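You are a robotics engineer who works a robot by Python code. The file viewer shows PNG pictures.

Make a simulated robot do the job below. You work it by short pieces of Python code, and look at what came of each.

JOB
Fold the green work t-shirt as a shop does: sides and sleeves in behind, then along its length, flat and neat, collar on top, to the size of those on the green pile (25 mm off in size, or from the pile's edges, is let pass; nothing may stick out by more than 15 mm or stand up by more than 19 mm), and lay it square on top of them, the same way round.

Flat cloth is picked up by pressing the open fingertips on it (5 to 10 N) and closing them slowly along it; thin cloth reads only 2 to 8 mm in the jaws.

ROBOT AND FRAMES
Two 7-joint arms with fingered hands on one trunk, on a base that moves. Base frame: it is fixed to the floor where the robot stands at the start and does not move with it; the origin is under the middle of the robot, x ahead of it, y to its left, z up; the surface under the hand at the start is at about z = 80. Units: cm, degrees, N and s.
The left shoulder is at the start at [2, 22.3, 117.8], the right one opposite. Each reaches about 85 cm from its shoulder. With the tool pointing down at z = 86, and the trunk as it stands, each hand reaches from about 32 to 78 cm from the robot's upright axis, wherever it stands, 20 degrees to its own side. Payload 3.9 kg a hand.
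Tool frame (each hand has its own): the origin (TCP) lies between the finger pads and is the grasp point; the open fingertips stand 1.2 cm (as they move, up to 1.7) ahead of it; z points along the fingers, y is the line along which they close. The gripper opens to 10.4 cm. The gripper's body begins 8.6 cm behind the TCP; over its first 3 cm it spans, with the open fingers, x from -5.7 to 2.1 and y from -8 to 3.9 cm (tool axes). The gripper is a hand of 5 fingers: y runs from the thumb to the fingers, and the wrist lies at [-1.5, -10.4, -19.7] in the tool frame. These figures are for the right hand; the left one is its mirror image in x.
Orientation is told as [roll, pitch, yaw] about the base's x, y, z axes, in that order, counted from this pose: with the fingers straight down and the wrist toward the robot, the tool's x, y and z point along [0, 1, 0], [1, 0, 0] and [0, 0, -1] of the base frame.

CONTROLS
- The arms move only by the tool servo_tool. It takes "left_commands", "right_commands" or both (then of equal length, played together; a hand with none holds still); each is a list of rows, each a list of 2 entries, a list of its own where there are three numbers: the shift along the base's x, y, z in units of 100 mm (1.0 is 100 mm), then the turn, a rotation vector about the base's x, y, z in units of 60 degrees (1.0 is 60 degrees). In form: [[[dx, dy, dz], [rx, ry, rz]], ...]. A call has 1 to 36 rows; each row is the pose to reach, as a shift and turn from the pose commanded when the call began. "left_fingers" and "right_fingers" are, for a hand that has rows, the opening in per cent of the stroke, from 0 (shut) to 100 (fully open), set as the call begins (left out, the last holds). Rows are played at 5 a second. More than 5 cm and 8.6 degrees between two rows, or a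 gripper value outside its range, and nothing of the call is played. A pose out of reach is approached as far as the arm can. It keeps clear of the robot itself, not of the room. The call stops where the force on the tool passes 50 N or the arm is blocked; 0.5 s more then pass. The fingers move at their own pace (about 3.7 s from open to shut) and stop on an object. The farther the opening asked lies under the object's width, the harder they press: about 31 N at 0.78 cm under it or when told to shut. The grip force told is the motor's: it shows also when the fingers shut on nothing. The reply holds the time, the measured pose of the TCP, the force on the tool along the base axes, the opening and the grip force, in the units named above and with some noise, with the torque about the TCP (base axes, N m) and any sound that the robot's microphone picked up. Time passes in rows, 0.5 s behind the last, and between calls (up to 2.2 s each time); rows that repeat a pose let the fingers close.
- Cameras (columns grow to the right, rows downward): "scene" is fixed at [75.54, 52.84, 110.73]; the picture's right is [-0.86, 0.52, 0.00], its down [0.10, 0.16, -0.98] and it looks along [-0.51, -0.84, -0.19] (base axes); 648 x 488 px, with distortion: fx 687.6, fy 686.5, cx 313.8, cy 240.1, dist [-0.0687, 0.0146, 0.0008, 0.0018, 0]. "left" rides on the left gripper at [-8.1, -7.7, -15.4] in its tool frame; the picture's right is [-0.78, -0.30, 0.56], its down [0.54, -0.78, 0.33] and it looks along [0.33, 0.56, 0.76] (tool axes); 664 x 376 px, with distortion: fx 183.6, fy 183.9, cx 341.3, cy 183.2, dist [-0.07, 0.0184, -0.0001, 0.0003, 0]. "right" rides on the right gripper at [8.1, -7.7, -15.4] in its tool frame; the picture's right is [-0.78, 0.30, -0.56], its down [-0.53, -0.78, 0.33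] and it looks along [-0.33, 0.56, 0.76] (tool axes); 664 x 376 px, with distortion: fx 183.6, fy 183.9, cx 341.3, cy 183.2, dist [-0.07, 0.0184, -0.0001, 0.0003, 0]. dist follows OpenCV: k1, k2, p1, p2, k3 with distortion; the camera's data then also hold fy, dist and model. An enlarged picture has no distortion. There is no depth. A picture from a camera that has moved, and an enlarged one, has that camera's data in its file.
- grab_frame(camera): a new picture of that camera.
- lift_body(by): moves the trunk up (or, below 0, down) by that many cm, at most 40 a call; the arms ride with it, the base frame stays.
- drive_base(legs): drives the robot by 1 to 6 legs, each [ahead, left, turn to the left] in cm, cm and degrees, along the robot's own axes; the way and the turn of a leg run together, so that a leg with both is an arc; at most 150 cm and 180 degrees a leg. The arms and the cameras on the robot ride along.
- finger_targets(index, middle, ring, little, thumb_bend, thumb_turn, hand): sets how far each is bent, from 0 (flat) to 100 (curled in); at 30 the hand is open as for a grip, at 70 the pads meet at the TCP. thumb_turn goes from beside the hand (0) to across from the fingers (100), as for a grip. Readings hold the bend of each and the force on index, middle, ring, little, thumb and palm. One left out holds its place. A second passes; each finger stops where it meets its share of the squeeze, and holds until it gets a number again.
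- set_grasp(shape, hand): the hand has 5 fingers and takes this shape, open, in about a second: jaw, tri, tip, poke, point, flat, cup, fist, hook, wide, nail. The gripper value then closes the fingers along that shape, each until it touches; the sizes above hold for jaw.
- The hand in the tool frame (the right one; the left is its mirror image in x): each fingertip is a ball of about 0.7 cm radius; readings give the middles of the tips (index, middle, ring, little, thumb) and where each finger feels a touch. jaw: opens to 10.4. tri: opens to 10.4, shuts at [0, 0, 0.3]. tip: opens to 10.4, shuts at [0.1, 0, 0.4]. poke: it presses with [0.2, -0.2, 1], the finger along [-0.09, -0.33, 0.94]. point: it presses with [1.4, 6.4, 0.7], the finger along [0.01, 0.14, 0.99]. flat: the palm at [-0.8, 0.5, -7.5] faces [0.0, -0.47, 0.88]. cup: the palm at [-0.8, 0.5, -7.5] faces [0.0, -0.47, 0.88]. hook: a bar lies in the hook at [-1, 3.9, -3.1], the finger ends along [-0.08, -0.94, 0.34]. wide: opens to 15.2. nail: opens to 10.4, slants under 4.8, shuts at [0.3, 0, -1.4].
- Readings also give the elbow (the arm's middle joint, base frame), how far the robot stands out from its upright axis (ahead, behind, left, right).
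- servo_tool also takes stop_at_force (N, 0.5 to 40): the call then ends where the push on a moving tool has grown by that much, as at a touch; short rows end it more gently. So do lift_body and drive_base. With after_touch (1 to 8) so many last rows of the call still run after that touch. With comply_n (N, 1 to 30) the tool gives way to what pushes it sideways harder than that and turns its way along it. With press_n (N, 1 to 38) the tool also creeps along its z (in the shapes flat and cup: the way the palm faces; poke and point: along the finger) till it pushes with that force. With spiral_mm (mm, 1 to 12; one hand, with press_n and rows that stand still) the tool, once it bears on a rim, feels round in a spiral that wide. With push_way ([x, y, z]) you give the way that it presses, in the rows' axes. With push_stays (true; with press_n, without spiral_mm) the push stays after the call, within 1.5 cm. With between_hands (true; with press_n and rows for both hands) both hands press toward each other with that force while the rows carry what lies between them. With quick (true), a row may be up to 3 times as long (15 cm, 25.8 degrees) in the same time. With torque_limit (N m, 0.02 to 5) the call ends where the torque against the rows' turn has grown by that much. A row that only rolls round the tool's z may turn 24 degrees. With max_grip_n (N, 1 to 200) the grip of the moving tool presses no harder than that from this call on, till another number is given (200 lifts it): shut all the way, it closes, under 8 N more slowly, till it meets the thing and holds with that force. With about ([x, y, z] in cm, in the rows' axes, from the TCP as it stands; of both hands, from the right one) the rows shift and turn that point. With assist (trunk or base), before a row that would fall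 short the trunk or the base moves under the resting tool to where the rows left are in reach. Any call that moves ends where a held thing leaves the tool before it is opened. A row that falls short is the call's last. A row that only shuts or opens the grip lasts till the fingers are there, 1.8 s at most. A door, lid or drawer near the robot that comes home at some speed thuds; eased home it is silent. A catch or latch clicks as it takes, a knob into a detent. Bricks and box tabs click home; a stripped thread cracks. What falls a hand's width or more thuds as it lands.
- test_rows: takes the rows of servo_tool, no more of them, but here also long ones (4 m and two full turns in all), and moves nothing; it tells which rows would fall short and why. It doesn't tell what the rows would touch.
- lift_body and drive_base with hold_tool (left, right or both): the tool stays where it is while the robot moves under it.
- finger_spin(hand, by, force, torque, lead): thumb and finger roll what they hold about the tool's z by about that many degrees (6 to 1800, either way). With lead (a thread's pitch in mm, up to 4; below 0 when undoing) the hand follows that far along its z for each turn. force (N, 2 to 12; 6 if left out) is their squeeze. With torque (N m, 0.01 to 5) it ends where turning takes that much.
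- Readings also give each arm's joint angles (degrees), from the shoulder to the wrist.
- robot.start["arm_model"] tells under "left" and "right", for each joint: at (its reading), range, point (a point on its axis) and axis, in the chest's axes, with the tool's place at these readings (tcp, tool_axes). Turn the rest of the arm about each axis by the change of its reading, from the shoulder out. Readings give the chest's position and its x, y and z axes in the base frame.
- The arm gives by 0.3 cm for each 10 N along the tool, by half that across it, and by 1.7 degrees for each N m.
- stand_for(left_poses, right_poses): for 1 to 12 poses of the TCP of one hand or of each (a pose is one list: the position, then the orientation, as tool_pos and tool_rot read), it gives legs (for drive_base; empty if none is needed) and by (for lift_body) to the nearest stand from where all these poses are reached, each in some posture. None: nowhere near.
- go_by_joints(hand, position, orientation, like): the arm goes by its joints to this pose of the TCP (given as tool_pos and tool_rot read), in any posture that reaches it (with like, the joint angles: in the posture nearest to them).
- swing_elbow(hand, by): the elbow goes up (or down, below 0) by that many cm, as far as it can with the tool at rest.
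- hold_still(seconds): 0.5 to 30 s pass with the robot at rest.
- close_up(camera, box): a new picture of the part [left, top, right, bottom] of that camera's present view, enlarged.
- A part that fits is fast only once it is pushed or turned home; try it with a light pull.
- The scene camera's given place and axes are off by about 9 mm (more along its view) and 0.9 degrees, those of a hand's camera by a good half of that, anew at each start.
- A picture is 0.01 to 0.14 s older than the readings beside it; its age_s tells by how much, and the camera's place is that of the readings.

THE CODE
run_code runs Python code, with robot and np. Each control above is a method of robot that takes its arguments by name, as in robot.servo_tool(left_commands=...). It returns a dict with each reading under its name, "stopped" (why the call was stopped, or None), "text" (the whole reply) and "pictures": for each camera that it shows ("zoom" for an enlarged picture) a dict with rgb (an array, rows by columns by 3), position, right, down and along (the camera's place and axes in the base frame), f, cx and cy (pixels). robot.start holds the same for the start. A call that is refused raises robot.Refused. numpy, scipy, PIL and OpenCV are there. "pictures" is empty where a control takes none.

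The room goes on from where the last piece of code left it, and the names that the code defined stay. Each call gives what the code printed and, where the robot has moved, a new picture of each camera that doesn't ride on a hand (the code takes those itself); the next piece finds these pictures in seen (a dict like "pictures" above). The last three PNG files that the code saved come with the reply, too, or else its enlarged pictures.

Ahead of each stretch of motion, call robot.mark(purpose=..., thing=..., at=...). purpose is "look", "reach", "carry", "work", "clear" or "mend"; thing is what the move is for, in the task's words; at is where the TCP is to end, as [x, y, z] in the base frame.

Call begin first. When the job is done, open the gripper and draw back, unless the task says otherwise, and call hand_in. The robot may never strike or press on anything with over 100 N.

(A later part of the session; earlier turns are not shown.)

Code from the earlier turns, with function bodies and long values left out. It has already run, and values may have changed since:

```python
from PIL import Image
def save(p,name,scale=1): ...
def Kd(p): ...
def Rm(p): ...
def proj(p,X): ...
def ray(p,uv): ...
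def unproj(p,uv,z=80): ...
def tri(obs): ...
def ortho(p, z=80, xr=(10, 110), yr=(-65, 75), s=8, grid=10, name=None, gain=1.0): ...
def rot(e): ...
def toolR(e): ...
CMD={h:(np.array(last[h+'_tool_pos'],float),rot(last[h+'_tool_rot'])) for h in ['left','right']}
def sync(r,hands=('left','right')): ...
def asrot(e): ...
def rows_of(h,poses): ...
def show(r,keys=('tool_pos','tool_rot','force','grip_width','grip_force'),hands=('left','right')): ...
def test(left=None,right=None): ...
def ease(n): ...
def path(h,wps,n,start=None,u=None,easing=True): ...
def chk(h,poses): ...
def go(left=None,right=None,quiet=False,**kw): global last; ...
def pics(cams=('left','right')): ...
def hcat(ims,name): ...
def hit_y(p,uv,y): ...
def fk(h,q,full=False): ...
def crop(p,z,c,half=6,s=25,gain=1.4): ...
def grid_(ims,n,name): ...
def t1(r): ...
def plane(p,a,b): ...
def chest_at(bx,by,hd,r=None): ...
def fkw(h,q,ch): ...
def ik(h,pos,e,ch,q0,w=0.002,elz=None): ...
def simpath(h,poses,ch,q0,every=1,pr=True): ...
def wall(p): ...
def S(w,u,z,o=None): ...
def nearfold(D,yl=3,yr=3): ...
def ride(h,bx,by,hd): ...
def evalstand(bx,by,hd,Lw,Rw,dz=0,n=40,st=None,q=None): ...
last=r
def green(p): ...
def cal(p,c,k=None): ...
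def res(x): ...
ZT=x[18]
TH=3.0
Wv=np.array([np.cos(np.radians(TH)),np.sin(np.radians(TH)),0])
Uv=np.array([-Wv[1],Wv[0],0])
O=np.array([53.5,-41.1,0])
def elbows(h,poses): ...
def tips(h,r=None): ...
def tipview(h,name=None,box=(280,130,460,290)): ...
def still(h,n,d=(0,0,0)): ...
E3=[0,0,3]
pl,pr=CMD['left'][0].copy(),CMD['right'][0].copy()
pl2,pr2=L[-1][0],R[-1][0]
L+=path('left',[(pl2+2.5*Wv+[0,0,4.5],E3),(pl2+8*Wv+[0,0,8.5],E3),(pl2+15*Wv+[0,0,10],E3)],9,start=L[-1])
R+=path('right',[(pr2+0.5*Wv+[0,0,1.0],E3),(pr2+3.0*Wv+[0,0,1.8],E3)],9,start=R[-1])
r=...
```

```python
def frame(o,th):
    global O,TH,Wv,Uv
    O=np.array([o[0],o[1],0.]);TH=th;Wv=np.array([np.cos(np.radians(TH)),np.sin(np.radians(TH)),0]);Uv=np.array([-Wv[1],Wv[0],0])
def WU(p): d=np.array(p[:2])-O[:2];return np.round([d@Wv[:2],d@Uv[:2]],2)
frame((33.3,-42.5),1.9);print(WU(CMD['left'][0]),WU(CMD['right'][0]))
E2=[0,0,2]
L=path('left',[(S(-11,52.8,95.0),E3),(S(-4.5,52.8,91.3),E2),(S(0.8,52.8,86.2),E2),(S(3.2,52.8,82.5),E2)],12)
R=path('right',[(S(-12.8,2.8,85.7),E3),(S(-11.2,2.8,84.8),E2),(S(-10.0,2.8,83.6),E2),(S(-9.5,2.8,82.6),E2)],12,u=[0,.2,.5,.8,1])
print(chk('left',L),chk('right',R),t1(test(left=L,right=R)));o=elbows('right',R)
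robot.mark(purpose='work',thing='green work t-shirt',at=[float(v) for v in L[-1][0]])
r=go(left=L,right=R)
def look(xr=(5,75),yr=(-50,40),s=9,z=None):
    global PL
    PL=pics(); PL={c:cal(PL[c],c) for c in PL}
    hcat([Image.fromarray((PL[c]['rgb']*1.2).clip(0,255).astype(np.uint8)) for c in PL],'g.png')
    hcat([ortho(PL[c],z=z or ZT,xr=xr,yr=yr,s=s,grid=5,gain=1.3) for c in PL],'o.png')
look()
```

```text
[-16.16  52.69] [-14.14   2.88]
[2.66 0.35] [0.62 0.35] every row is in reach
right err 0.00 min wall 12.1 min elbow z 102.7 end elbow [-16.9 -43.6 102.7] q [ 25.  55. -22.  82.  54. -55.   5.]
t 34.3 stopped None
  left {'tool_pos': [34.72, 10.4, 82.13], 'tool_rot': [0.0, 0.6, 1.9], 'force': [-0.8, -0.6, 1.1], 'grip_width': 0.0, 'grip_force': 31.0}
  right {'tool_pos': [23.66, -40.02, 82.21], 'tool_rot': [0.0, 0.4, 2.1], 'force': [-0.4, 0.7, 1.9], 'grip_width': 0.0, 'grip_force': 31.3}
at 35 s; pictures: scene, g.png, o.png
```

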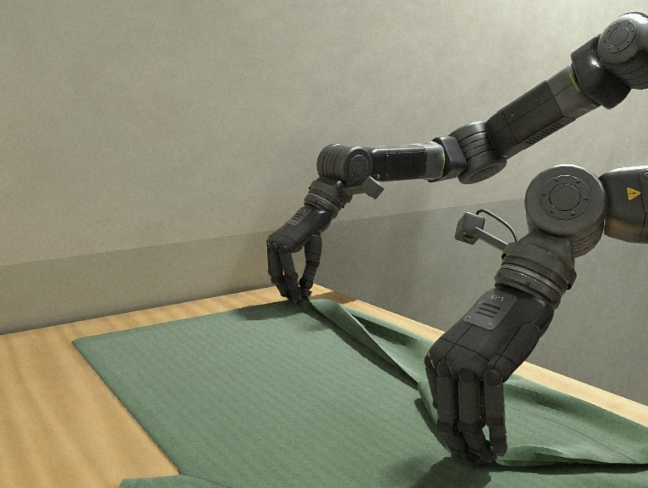

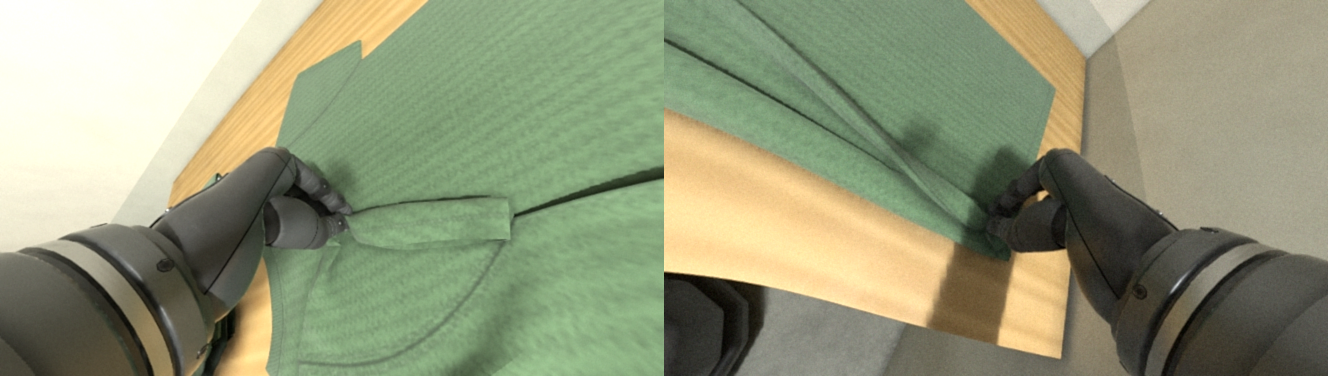

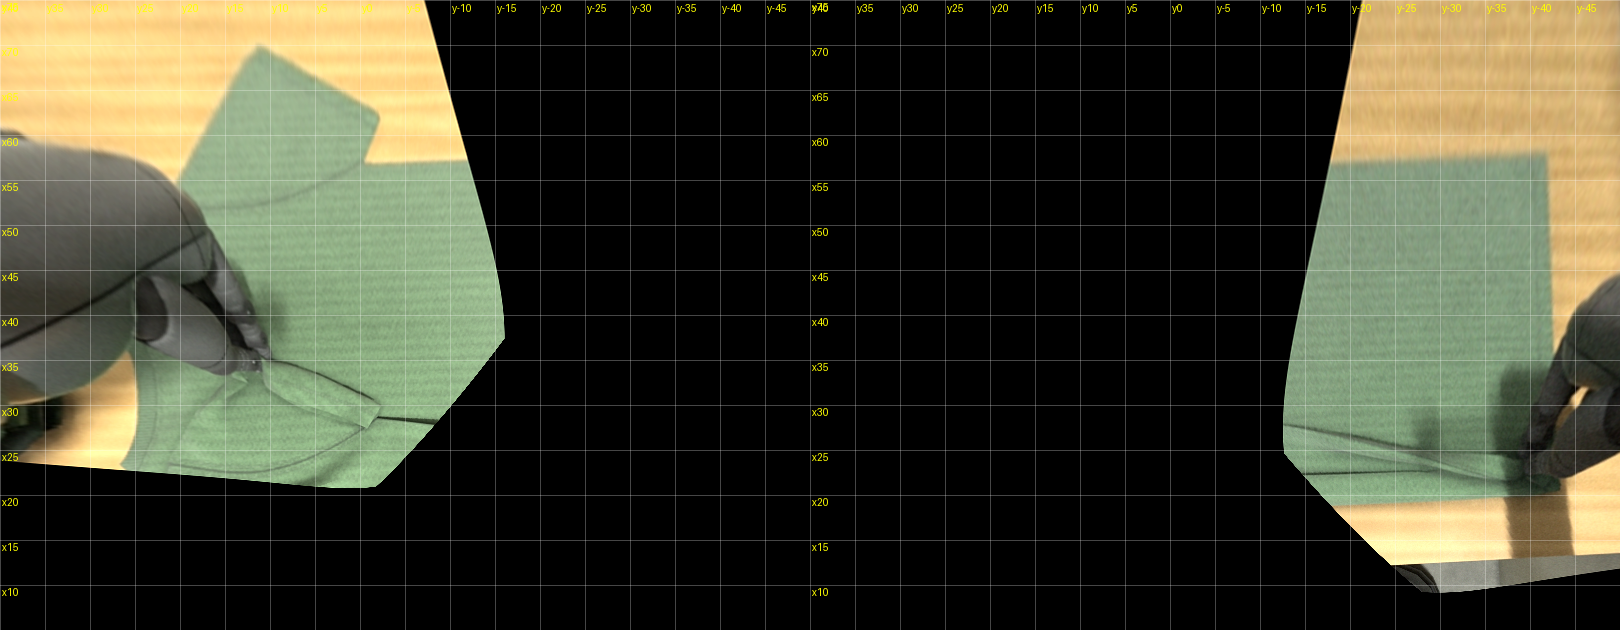

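```python
sync(last)
robot.mark(purpose='clear',thing='green work t-shirt',at=[float(v) for v in CMD['left'][0]+2.4*Wv+[0,0,.5]])
r=go(left=still('left',8,2.4*Wv+[0,0,.45]),right=still('right',8,2.4*Wv+[0,0,.6]),left_fingers=45,right_fingers=45)
hcat([tipview('left',box=(290,140,530,330)),tipview('right',box=(160,110,400,300))],'g.png')
save(robot.close_up(camera='scene',box=[240,250,648,488])['pictures']['zoom'],'z1.png',2)
```

```text
t 36.7 stopped None
  left {'tool_pos': [37.19, 10.44, 82.55], 'tool_rot': [0.0, 0.6, 2.0], 'force': [-0.1, 0.1, -0.2], 'grip_width': 4.74, 'grip_force': 0.0}
  right {'tool_pos': [26.09, -39.89, 82.69], 'tool_rot': [0.0, 0.4, 2.1], 'force': [0.1, 0.2, 0.3], 'grip_width': 4.71, 'grip_force': 0.0}
at 37 s; pictures: scene, g.png, z1.png
```

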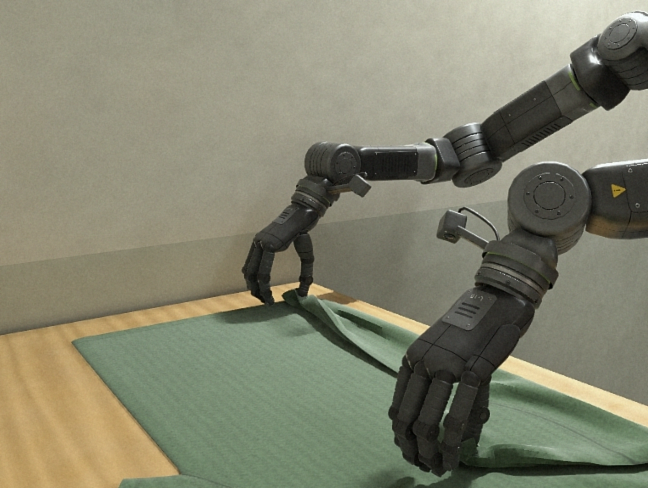

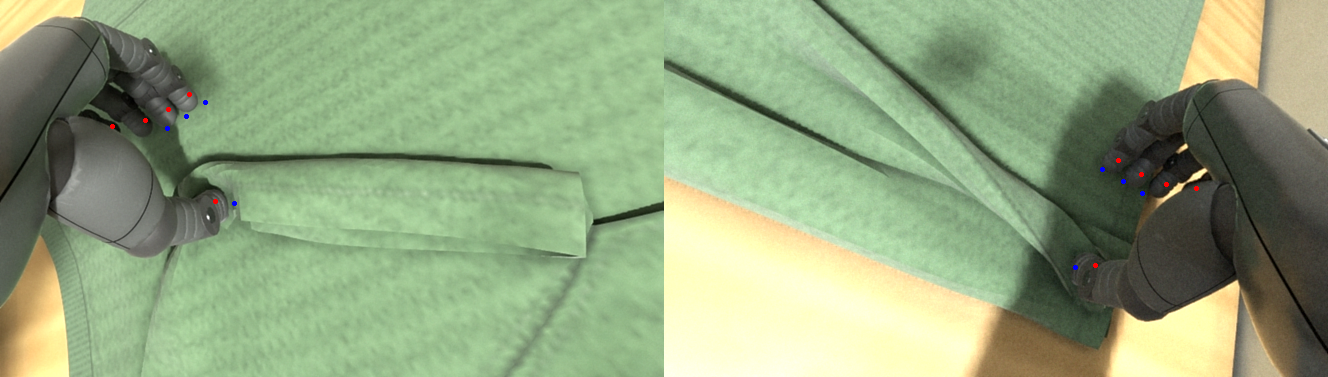

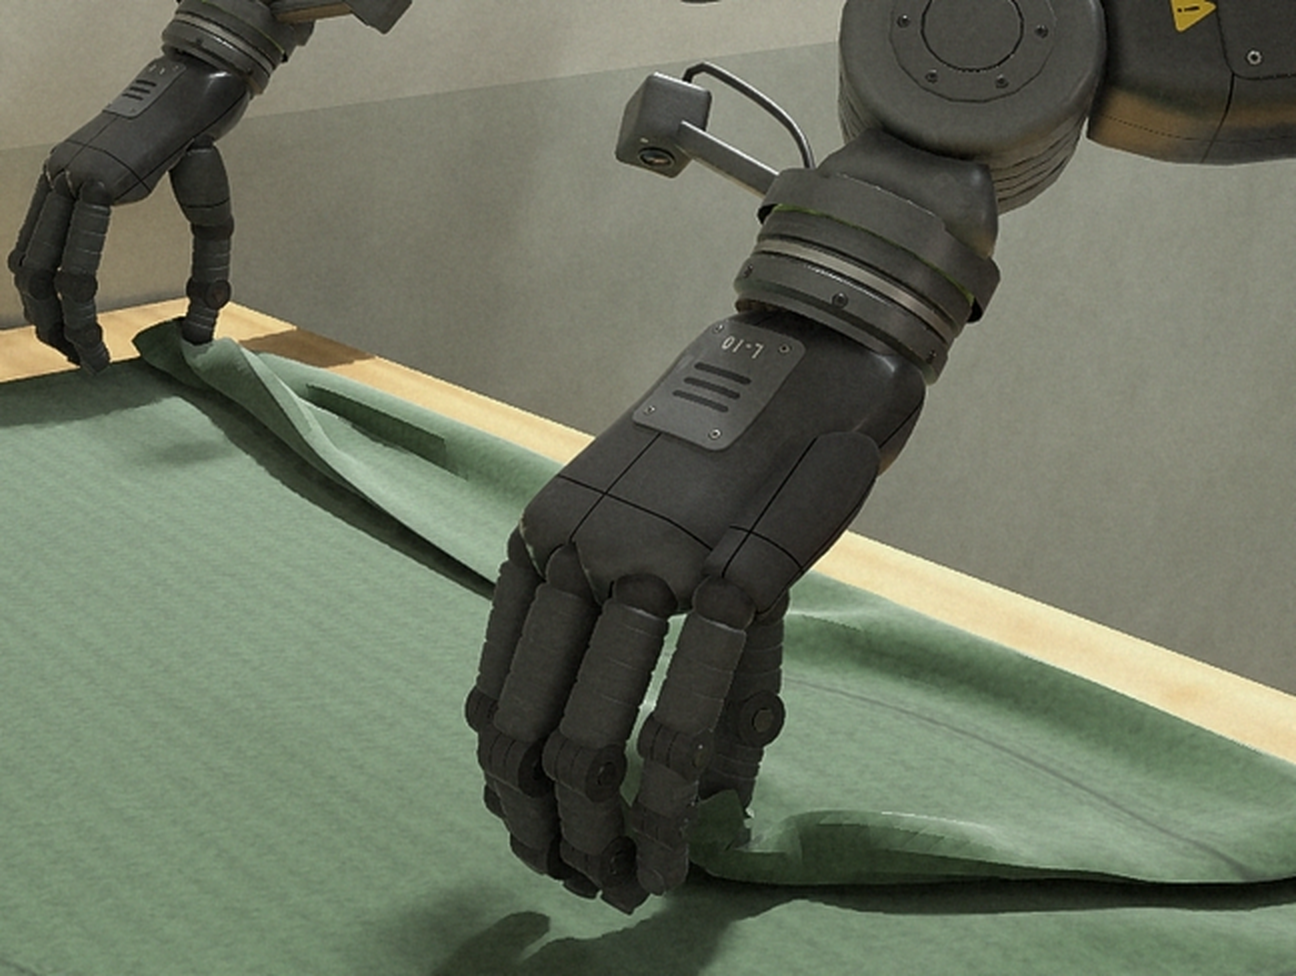

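```python
pl,pr=CMD['left'][0].copy(),CMD['right'][0].copy()
L=path('left',[(pl+3.5*Wv-0.5*Uv+[0,0,0.2],[0,-3,2]),(pl+6.5*Wv-1*Uv+[0,0,1.5],[0,-10,2]),(pl+7*Wv-1*Uv+[0,0,7],[0,-12,2])],12)
R=path('right',[(pr+3.5*Wv+[0,0,0.2],E2),(pr+6.5*Wv+[0,0,1.2],E2),(pr+8*Wv+1*Uv+[0,0,7],E2)],12)
print(chk('left',L),chk('right',R),t1(test(left=L,right=R)));o=elbows('right',R)
if 'every row' in t1(test(left=L,right=R)):
    robot.mark(purpose='clear',thing='green work t-shirt',at=[float(v) for v in L[-1][0]])
    r=go(left=L,right=R); look()
    save(robot.close_up(camera='scene',box=[240,250,648,488])['pictures']['zoom'],'z1.png',2)
```

```text
[1.29 2.4 ] [1.47 0.12] every row is in reach
right err 0.00 min wall 16.2 min elbow z 102.2 end elbow [ -6.3 -38.6 105.2] q [ 51.  42. -28.  61.  51. -64.  -3.]
t 39.7 stopped None
  left {'tool_pos': [44.24, 9.7, 89.5], 'tool_rot': [0.0, -11.9, 2.2], 'force': [0.0, 0.5, -0.2], 'grip_width': 4.74, 'grip_force': 0.0}
  right {'tool_pos': [34.11, -38.68, 89.64], 'tool_rot': [-0.2, 0.1, 1.9], 'force': [0.3, 0.2, 0.1], 'grip_width': 4.71, 'grip_force': 0.1}
at 40 s; pictures: scene, g.png, o.png, z1.png
```

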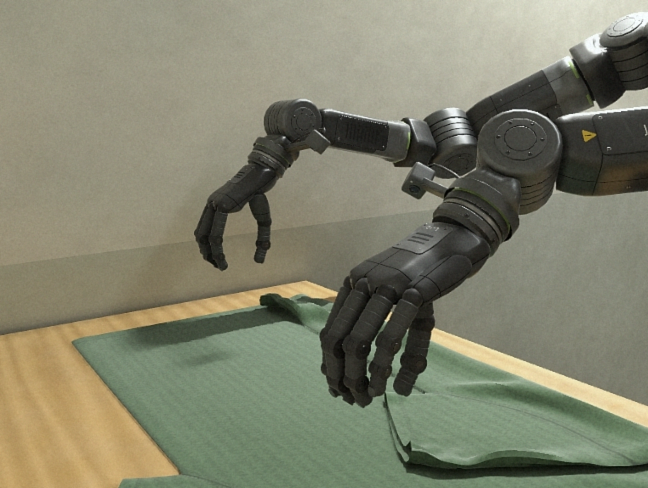

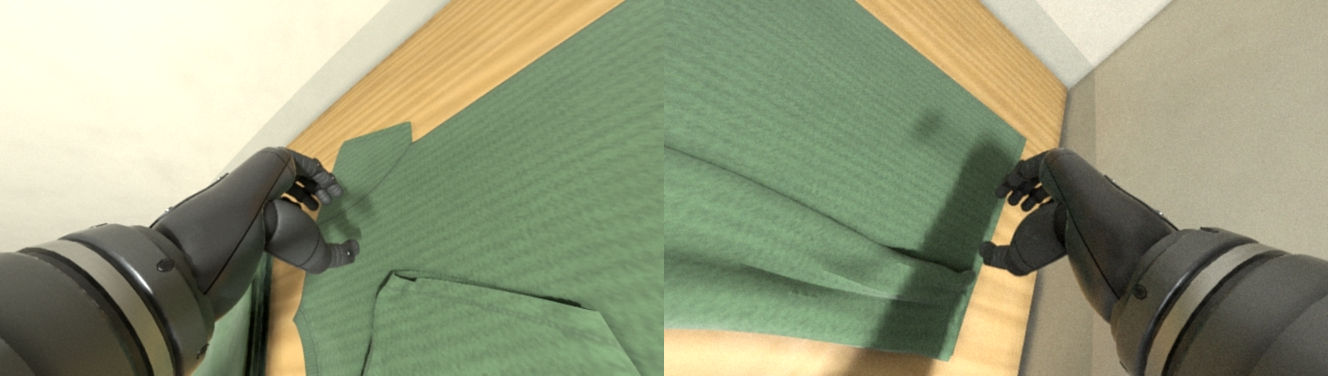

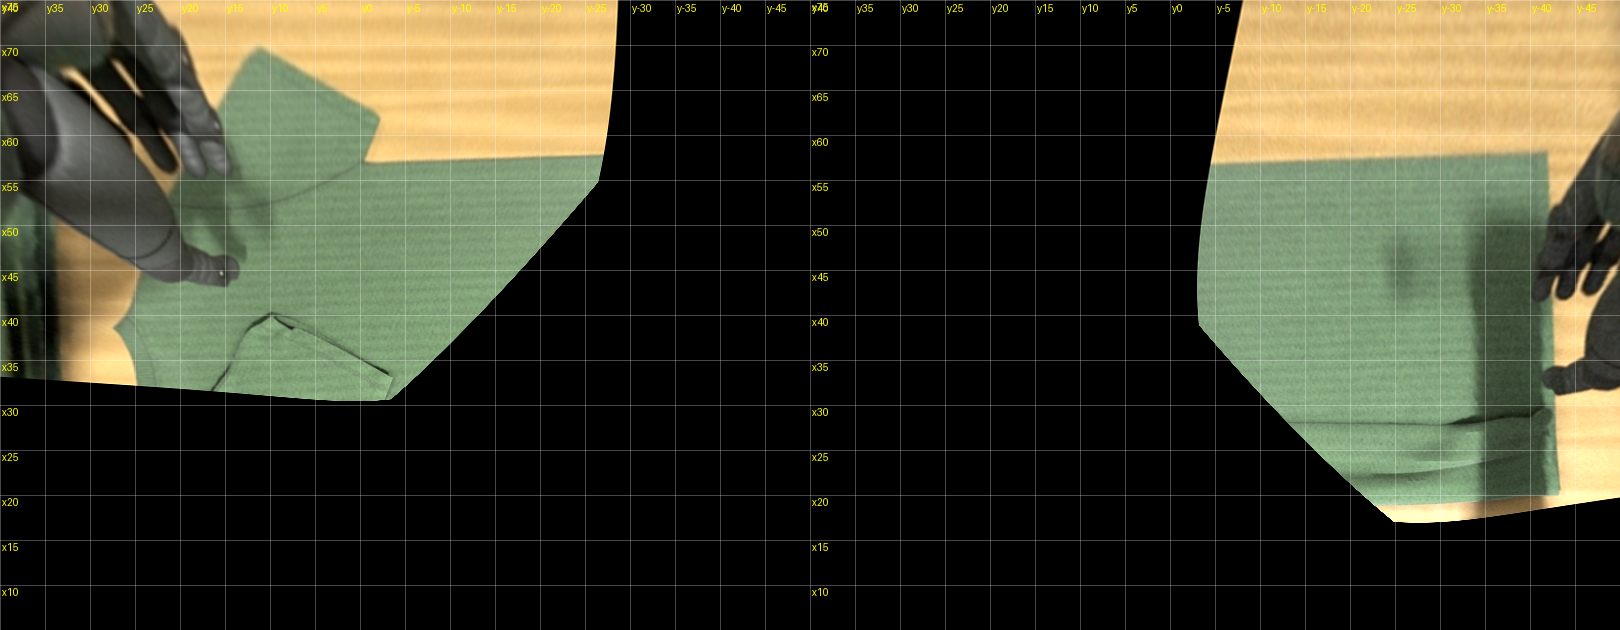

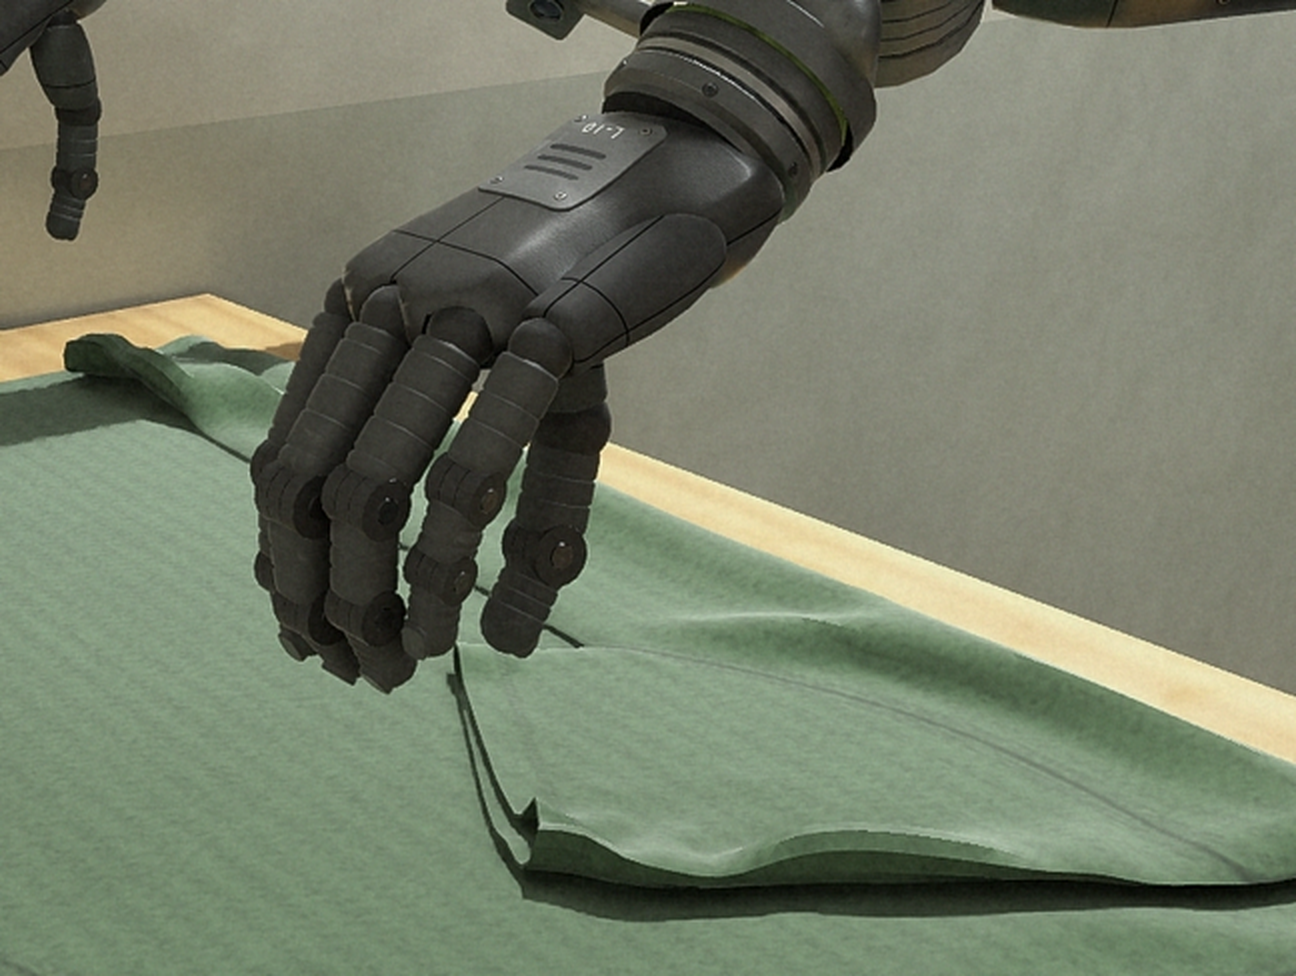

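```python
za=cal(robot.close_up(camera='right',box=[100,200,340,376])['pictures']['zoom'],'right');save(za,'z1.png',2)
zs=cal(robot.close_up(camera='scene',box=[240,275,350,340])['pictures']['zoom'],'scene');save(zs,'z2.png',2)
hcat([ortho(za,z=80.9,xr=(14,36),yr=(-48,-15),s=22,grid=2,gain=1.3),ortho(cal(seen['scene'],'scene'),z=81.3,xr=(8,45),yr=(-48,30),s=13,grid=2,gain=1.2)],'o.png')
```

```text
at 40 s; pictures: z1.png, z2.png, o.png
```

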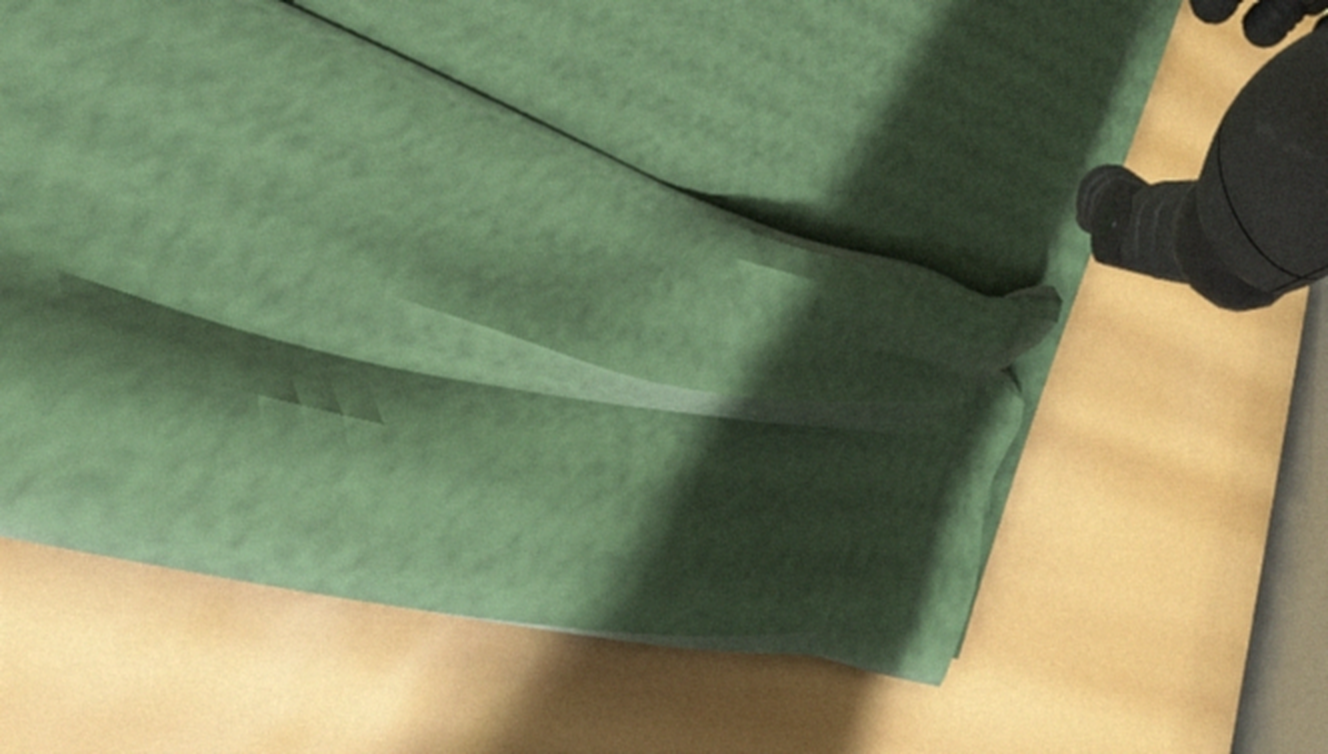

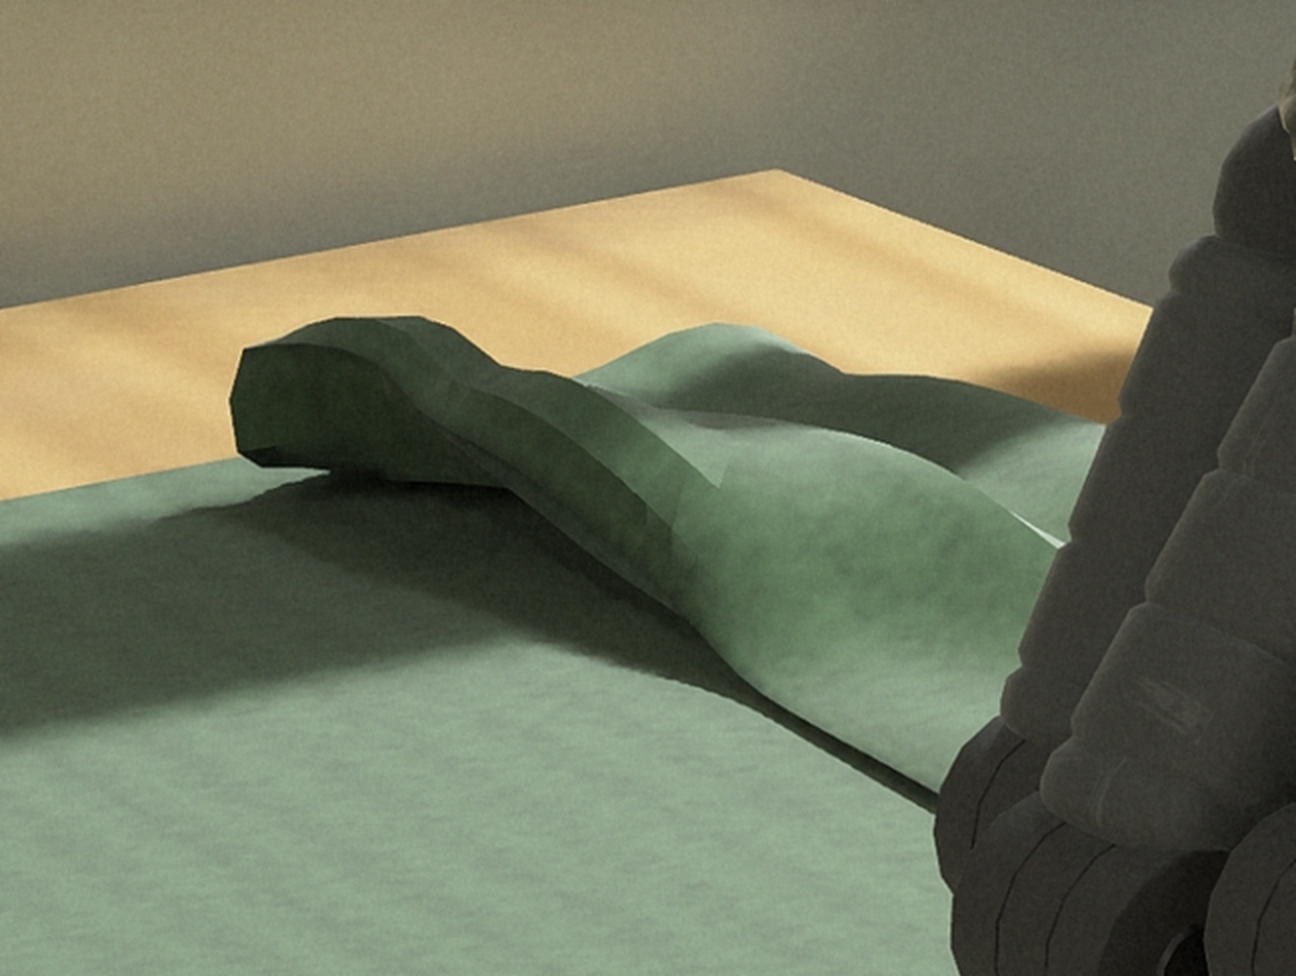

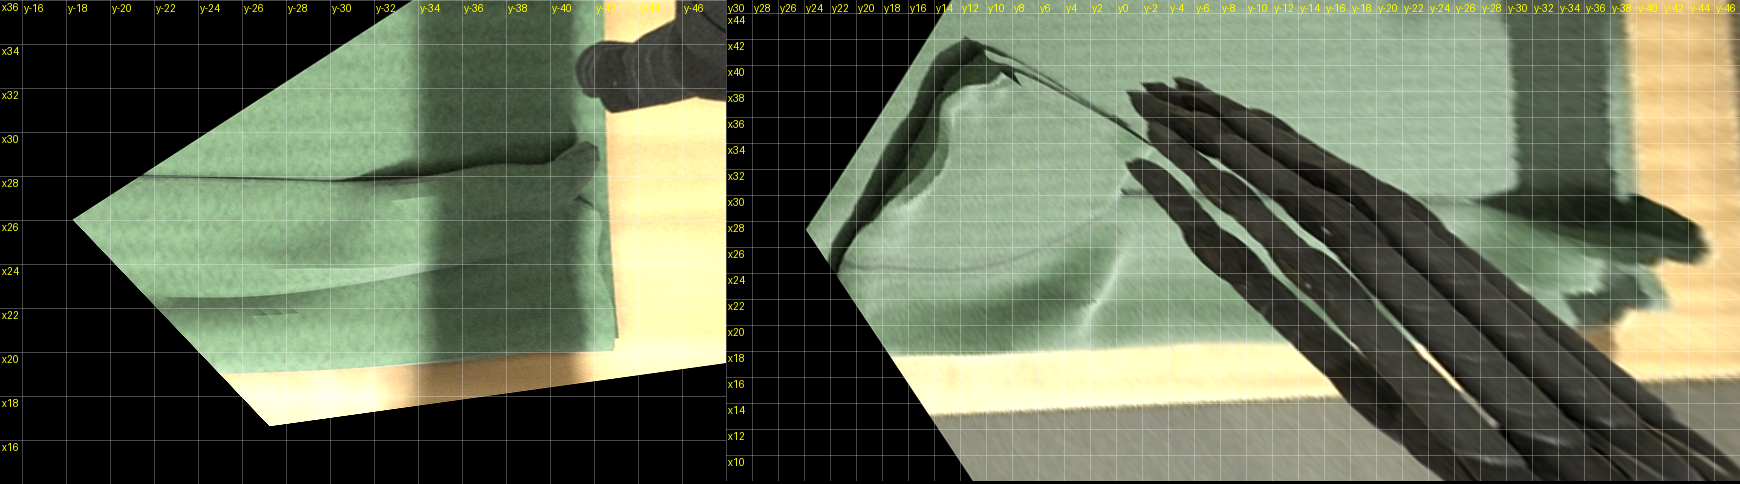

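```python
robot.mark(purpose='reach',thing='green work t-shirt',at=[65.5,10,81.4])
r=robot.drive_base(legs=[[27,-0.5,0]]); last=r; sync(r); show(r); print(r['robot x, y, heading'],r['stands out'])
look(xr=(35,85),yr=(-50,25),s=11)
```

```text
t 42.5 stopped None
  left {'tool_pos': [71.7, 9.67, 89.51], 'tool_rot': [0.0, -12.2, 2.4], 'force': [0.0, 0.3, -0.2], 'grip_width': 4.74, 'grip_force': 0.1}
  right {'tool_pos': [61.79, -38.73, 89.68], 'tool_rot': [-0.1, -0.2, 2.2], 'force': [0.3, 0.1, 0.0], 'grip_width': 4.71, 'grip_force': 0.1}
[-0.82, 4.82, 0.4] [78.0, 36.0, 30.0, 52.0]
at 42 s; pictures: scene, g.png, o.png
```

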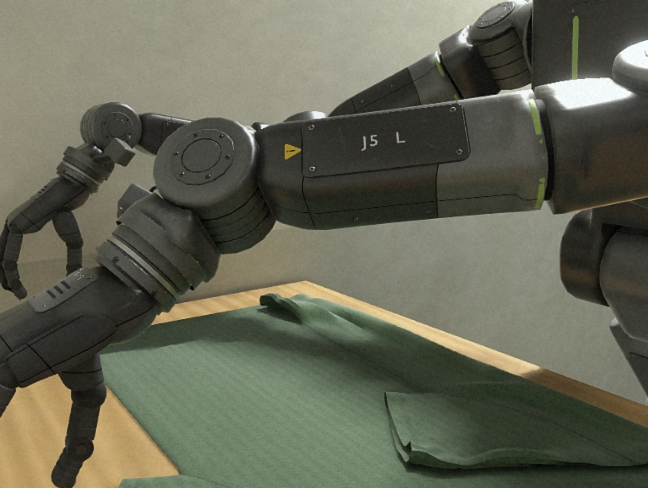

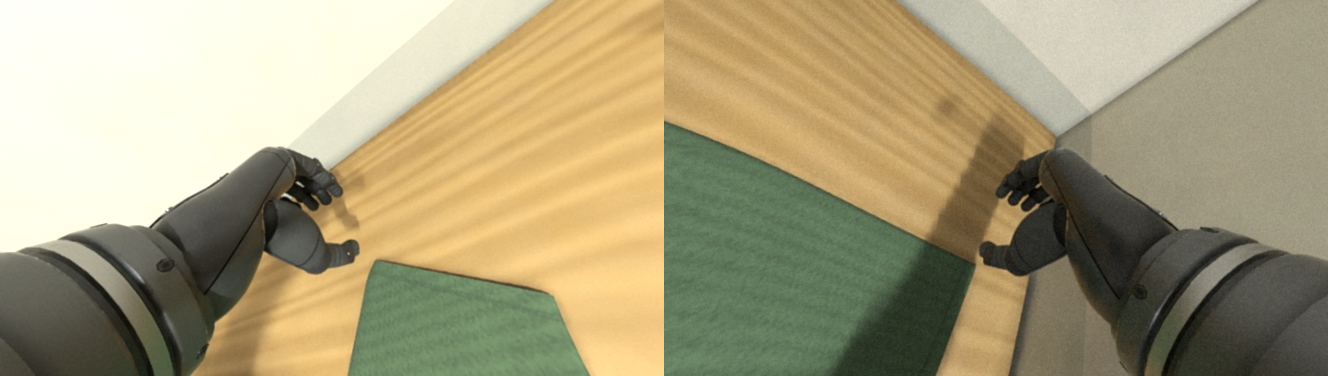

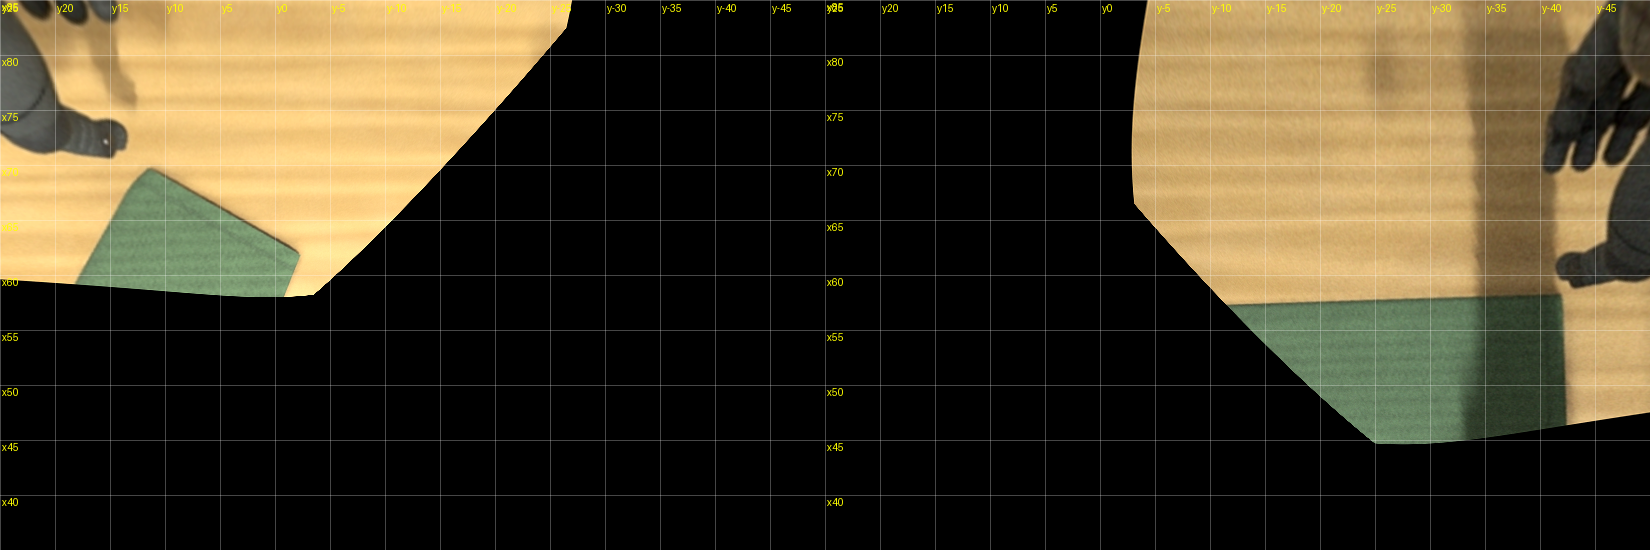

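```python
frame((33.45,-42.7),1.85)
gl=np.array([65.4,10.1,81.7]);gr=S(21.2,2.9,81.7)
L=path('left',[(gl+[1,0,3.5],[0,-2,1]),(gl,[0,0,0])],8);R=path('right',[(gr+[1.2,0,3.5],E2),(gr,E2)],8)
print(chk('left',L),chk('right',R),t1(test(left=L,right=R)));o=elbows('right',R);o=elbows('left',L)
if 'every row' in t1(test(left=L,right=R)):
    robot.mark(purpose='reach',thing='green work t-shirt',at=[float(v) for v in gl])
    r=go(left=L,right=R,left_fingers=36,right_fingers=36)
    r=go(left=still('left',6),right=still('right',6),press_n=6)
    hcat([tipview('left'),tipview('right',box=(240,130,420,290))],'g.png')
```

```text
[1.62 2.49] [1.74 0.07] every row is in reach
right err 0.00 min wall 14.4 min elbow z 101.5 end elbow [ 13.9 -41.8 101.5] q [ 31.  49. -24.  76.  52. -55.   3.]
left err 0.00 min wall 83.5 min elbow z 107.5 end elbow [ 31.2  29.4 107.5] q [ 69.   7. -80.  48.  40. -54.  52.]
t 44.6 stopped None
  left {'tool_pos': [65.33, 10.14, 81.64], 'tool_rot': [0.0, 0.0, 0.0], 'force': [0.1, -0.2, 0.1], 'grip_width': 3.69, 'grip_force': 0.0}
  right {'tool_pos': [54.55, -39.12, 81.69], 'tool_rot': [-0.1, -0.2, 2.2], 'force': [0.1, -0.2, 0.3], 'grip_width': 3.66, 'grip_force': 0.0}
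t 46.3 stopped None
  left {'tool_pos': [65.4, 10.1, 81.32], 'tool_rot': [0.0, -0.2, 0.0], 'force': [-0.6, 1.0, 5.6], 'grip_width': 3.81, 'grip_force': 0.2}
  right {'tool_pos': [54.55, -39.13, 81.4], 'tool_rot': [-0.1, -0.2, 2.2], 'force': [0.0, 0.0, 5.4], 'grip_width': 3.75, 'grip_force': 0.1}
at 47 s; pictures: scene, g.png
```

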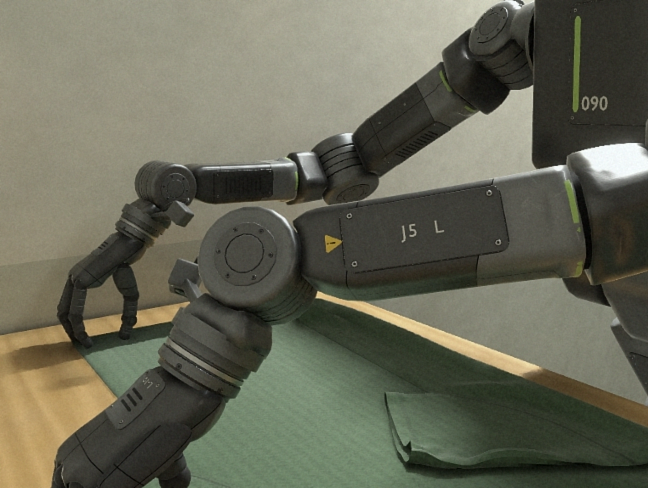

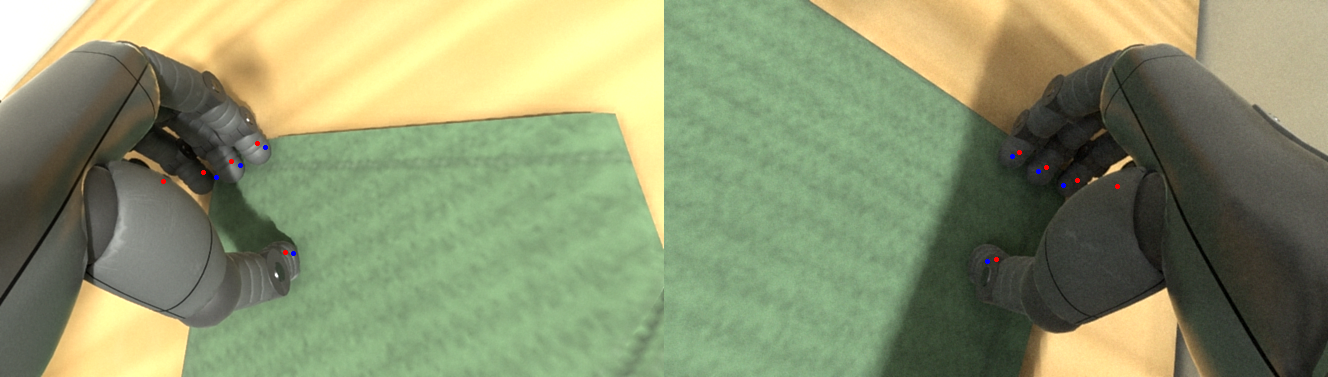

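```python
r=go(left=still('left',8),right=still('right',8),press_n=7,left_fingers=0,right_fingers=0)
def unpress(hands=('left','right')):
    for h in hands: CMD[h]=(CMD[h][0]-[0,0,0.05*max(0,last[h+'_force'][2])],CMD[h][1])
unpress()
pl,pr=CMD['left'][0].copy(),CMD['right'][0].copy()
L=path('left',[(pl-0.7*Wv+[0,0,3.5],[0,0,1]),(pl-4*Wv+[0,0,9],E2),(pl-10*Wv+[0,0,13.5],E2)],8)
R=path('right',[(pr-0.3*Wv+[0,0,1.5],E2),(pr-1.2*Wv+[0,0,3],E2),(pr-3.5*Wv+[0,0,4.6],E2)],8)
print(chk('left',L),chk('right',R),t1(test(left=L,right=R)));o=elbows('right',R)
robot.mark(purpose='work',thing='green work t-shirt',at=[float(v) for v in L[-1][0]])
r=go(left=L,right=R);show(r,('elbow',)); look()
```

```text
t 51.0 stopped None
  left {'tool_pos': [65.32, 9.99, 81.36], 'tool_rot': [-0.1, -0.3, -0.1], 'force': [0.4, -0.5, 5.2], 'grip_width': 0.0, 'grip_force': 31.4}
  right {'tool_pos': [54.57, -39.14, 81.41], 'tool_rot': [-0.2, -0.4, 2.2], 'force': [-1.6, -0.3, 7.8], 'grip_width': 0.0, 'grip_force': 31.3}
[2.84 0.65] [0.98 0.23] every row is in reach
right err 0.00 min wall 12.3 min elbow z 101.4 end elbow [ 10.6 -44.3 103.3] q [ 26.  56. -20.  87.  54. -59.   8.]
t 53.7 stopped None
  left {'tool_pos': [55.36, 9.79, 94.37], 'tool_rot': [0.4, 0.3, 2.3], 'force': [0.2, 0.1, -0.2], 'grip_width': 0.0, 'grip_force': 31.1}
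  right {'tool_pos': [50.97, -39.19, 85.53], 'tool_rot': [0.2, 0.1, 1.6], 'force': [-0.1, 0.4, 0.1], 'grip_width': 0.0, 'grip_force': 30.6}
t 53.7 stopped None
  left {'elbow': [30.5, 37.4, 110.7]}
  right {'elbow': [10.4, -44.3, 103.4]}
at 55 s; pictures: scene, g.png, o.png
```

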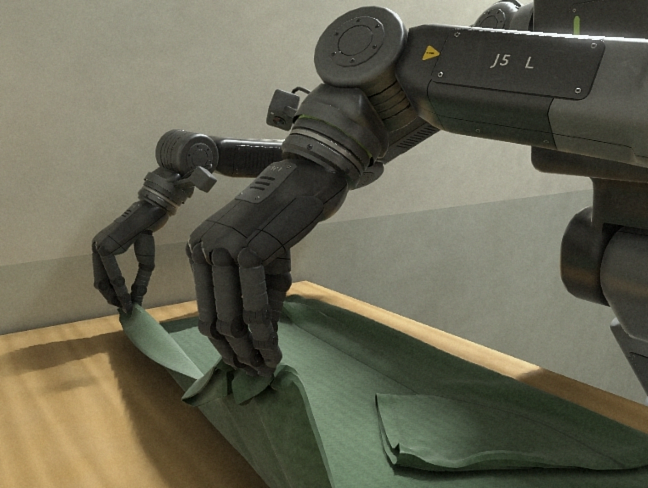

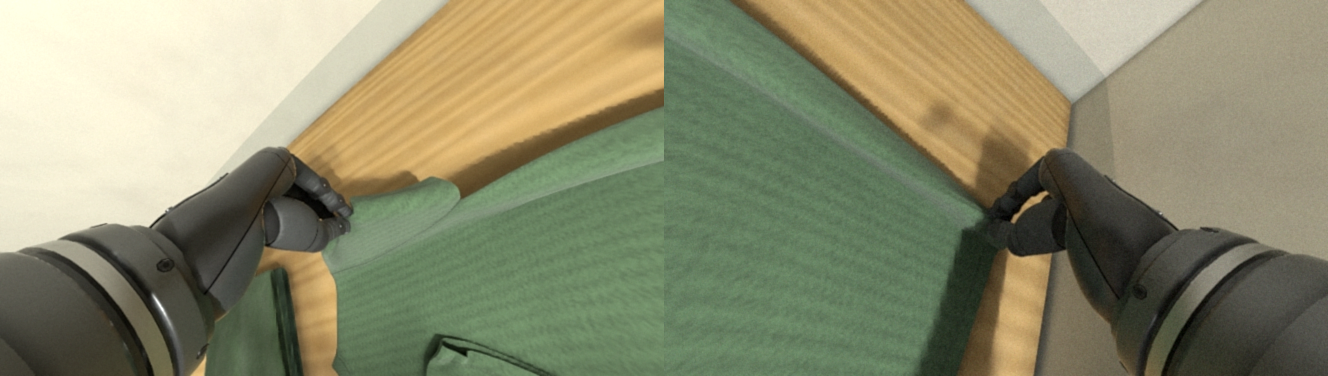

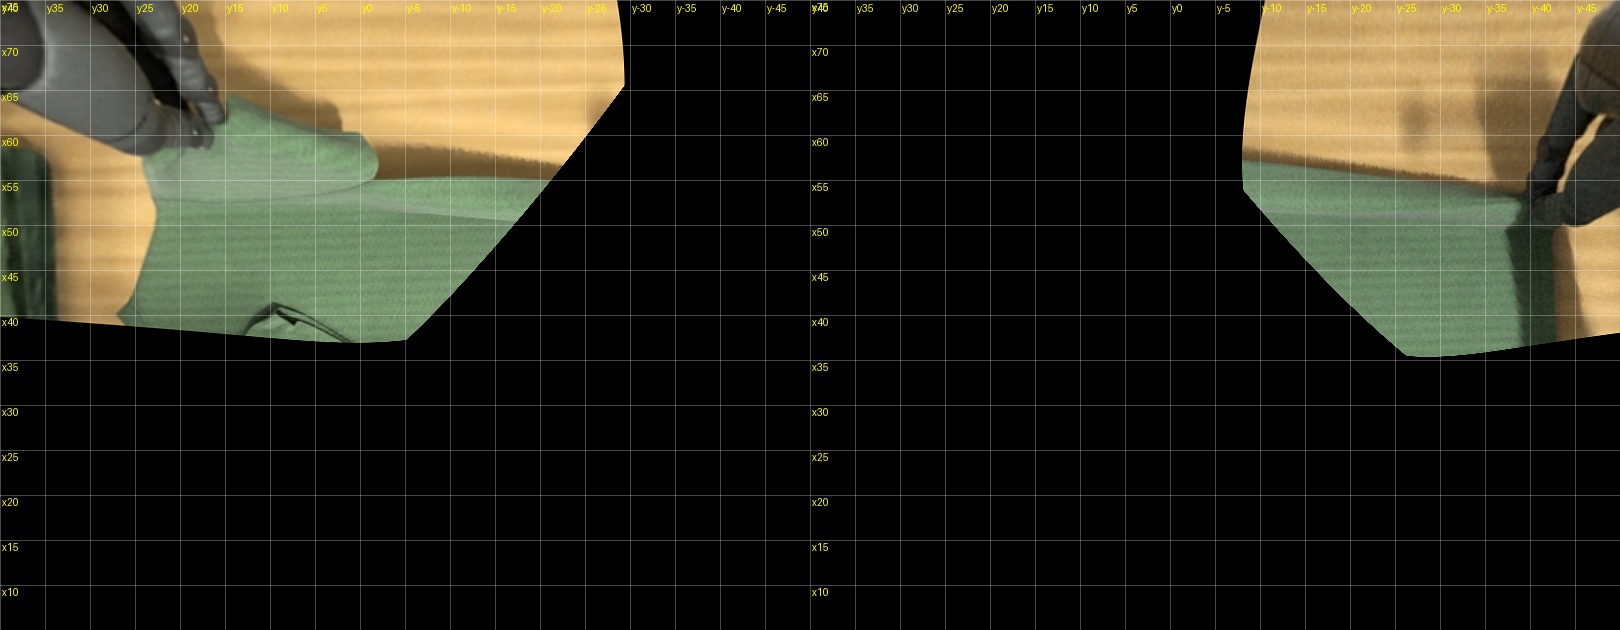

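```python
frame((34.9,-42.65),1.85)
robot.mark(purpose='work',thing='green work t-shirt',at=[float(v) for v in S(-3.6,52.6,82.8)])
r=robot.drive_base(legs=[[-10,0,0]],hold_tool='right'); last=r; sync(r); show(r,('tool_pos','tool_rot','force','elbow')); print(r['robot x, y, heading'])
print(WU(CMD['left'][0]),WU(CMD['right'][0]))
if not r['stopped']:
    L=path('left',[(S(5,52.6,92.2),E2),(S(-1,52.6,87.0),E2),(S(-3.7,52.6,83.0),E2)],12)
    R=path('right',[(S(12.6,2.9,86.0),E2),(S(9.7,2.9,84.5),E2),(S(8.4,2.9,82.5),E2)],12)
    print(chk('left',L),chk('right',R),t1(test(left=L,right=R)));o=elbows('right',R);o=elbows('left',L)
    Ls=[(S(-3.7-d,52.6,83.3),[0,p,2]) for d,p in[(2,0),(5,0),(8,4)]];Rs=[(S(8.4-d,2.9,83),E2) for d in(2,5,8)]
    print(t1(test(left=L+Ls,right=R+Rs)));o=elbows('right',R+Rs)
```

```text
t 58.4 stopped None
  left {'tool_pos': [45.42, 9.69, 94.41], 'tool_rot': [0.4, 0.3, 2.3], 'force': [0.1, -0.2, -0.4], 'elbow': [20.6, 37.3, 110.7]}
  right {'tool_pos': [50.97, -39.26, 85.48], 'tool_rot': [0.1, 0.1, 1.6], 'force': [-0.4, 0.3, 0.2], 'elbow': [10.3, -38.6, 103.4]}
[-10.94, 4.95, 0.3]
[12.2  51.97] [16.17  2.87]
[2.22 0.15] [1.05 0.11] every row is in reach
right err 0.00 min wall 14.5 min elbow z 101.8 end elbow [  2.5 -42.7 101.8] q [ 28.  51. -22.  80.  52. -56.   4.]
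left err 0.00 min wall 93.7 min elbow z 103.2 end elbow [ 15.4  41.  103.2] q [ 57.  29. -87. 117.  20. -90.  88.]
every row is in reach
right err 0.00 min wall 10.9 min elbow z 101.8 end elbow [ -5.  -46.7 104.8] q [  8.  63. -14.  97.  54. -52.  14.]
at 60 s; pictures: scene
```

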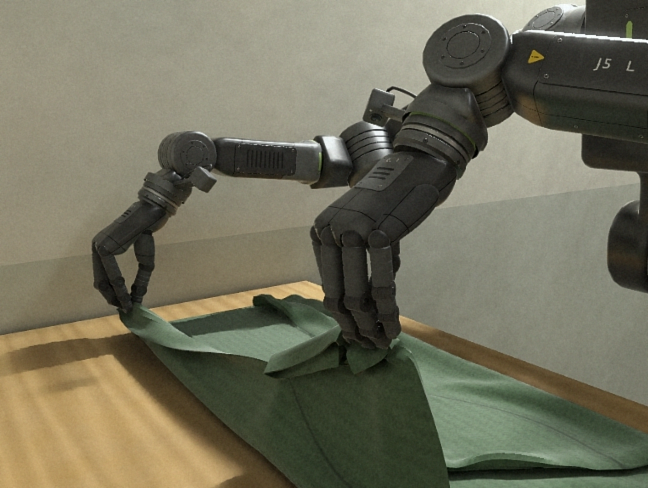

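```python
L=path('left',[(S(5,51.9,92.2),E2),(S(-1,51.8,87.0),E2),(S(-3.7,51.8,83.0),E2)],12)
r=go(left=L,right=R); look(xr=(10,60),yr=(-50,35),s=10)
save(robot.close_up(camera='scene',box=[120,250,648,488])['pictures']['zoom'],'z1.png',2)
```

```text
t 65.3 stopped None
  left {'tool_pos': [29.47, 9.02, 82.98], 'tool_rot': [0.1, 0.0, 2.1], 'force': [0.4, -0.2, -0.1], 'grip_width': 0.0, 'grip_force': 31.5}
  right {'tool_pos': [43.19, -39.45, 82.54], 'tool_rot': [0.2, 0.0, 2.1], 'force': [-0.3, 0.4, 1.3], 'grip_width': 0.0, 'grip_force': 31.3}
at 66 s; pictures: scene, g.png, o.png, z1.png
```

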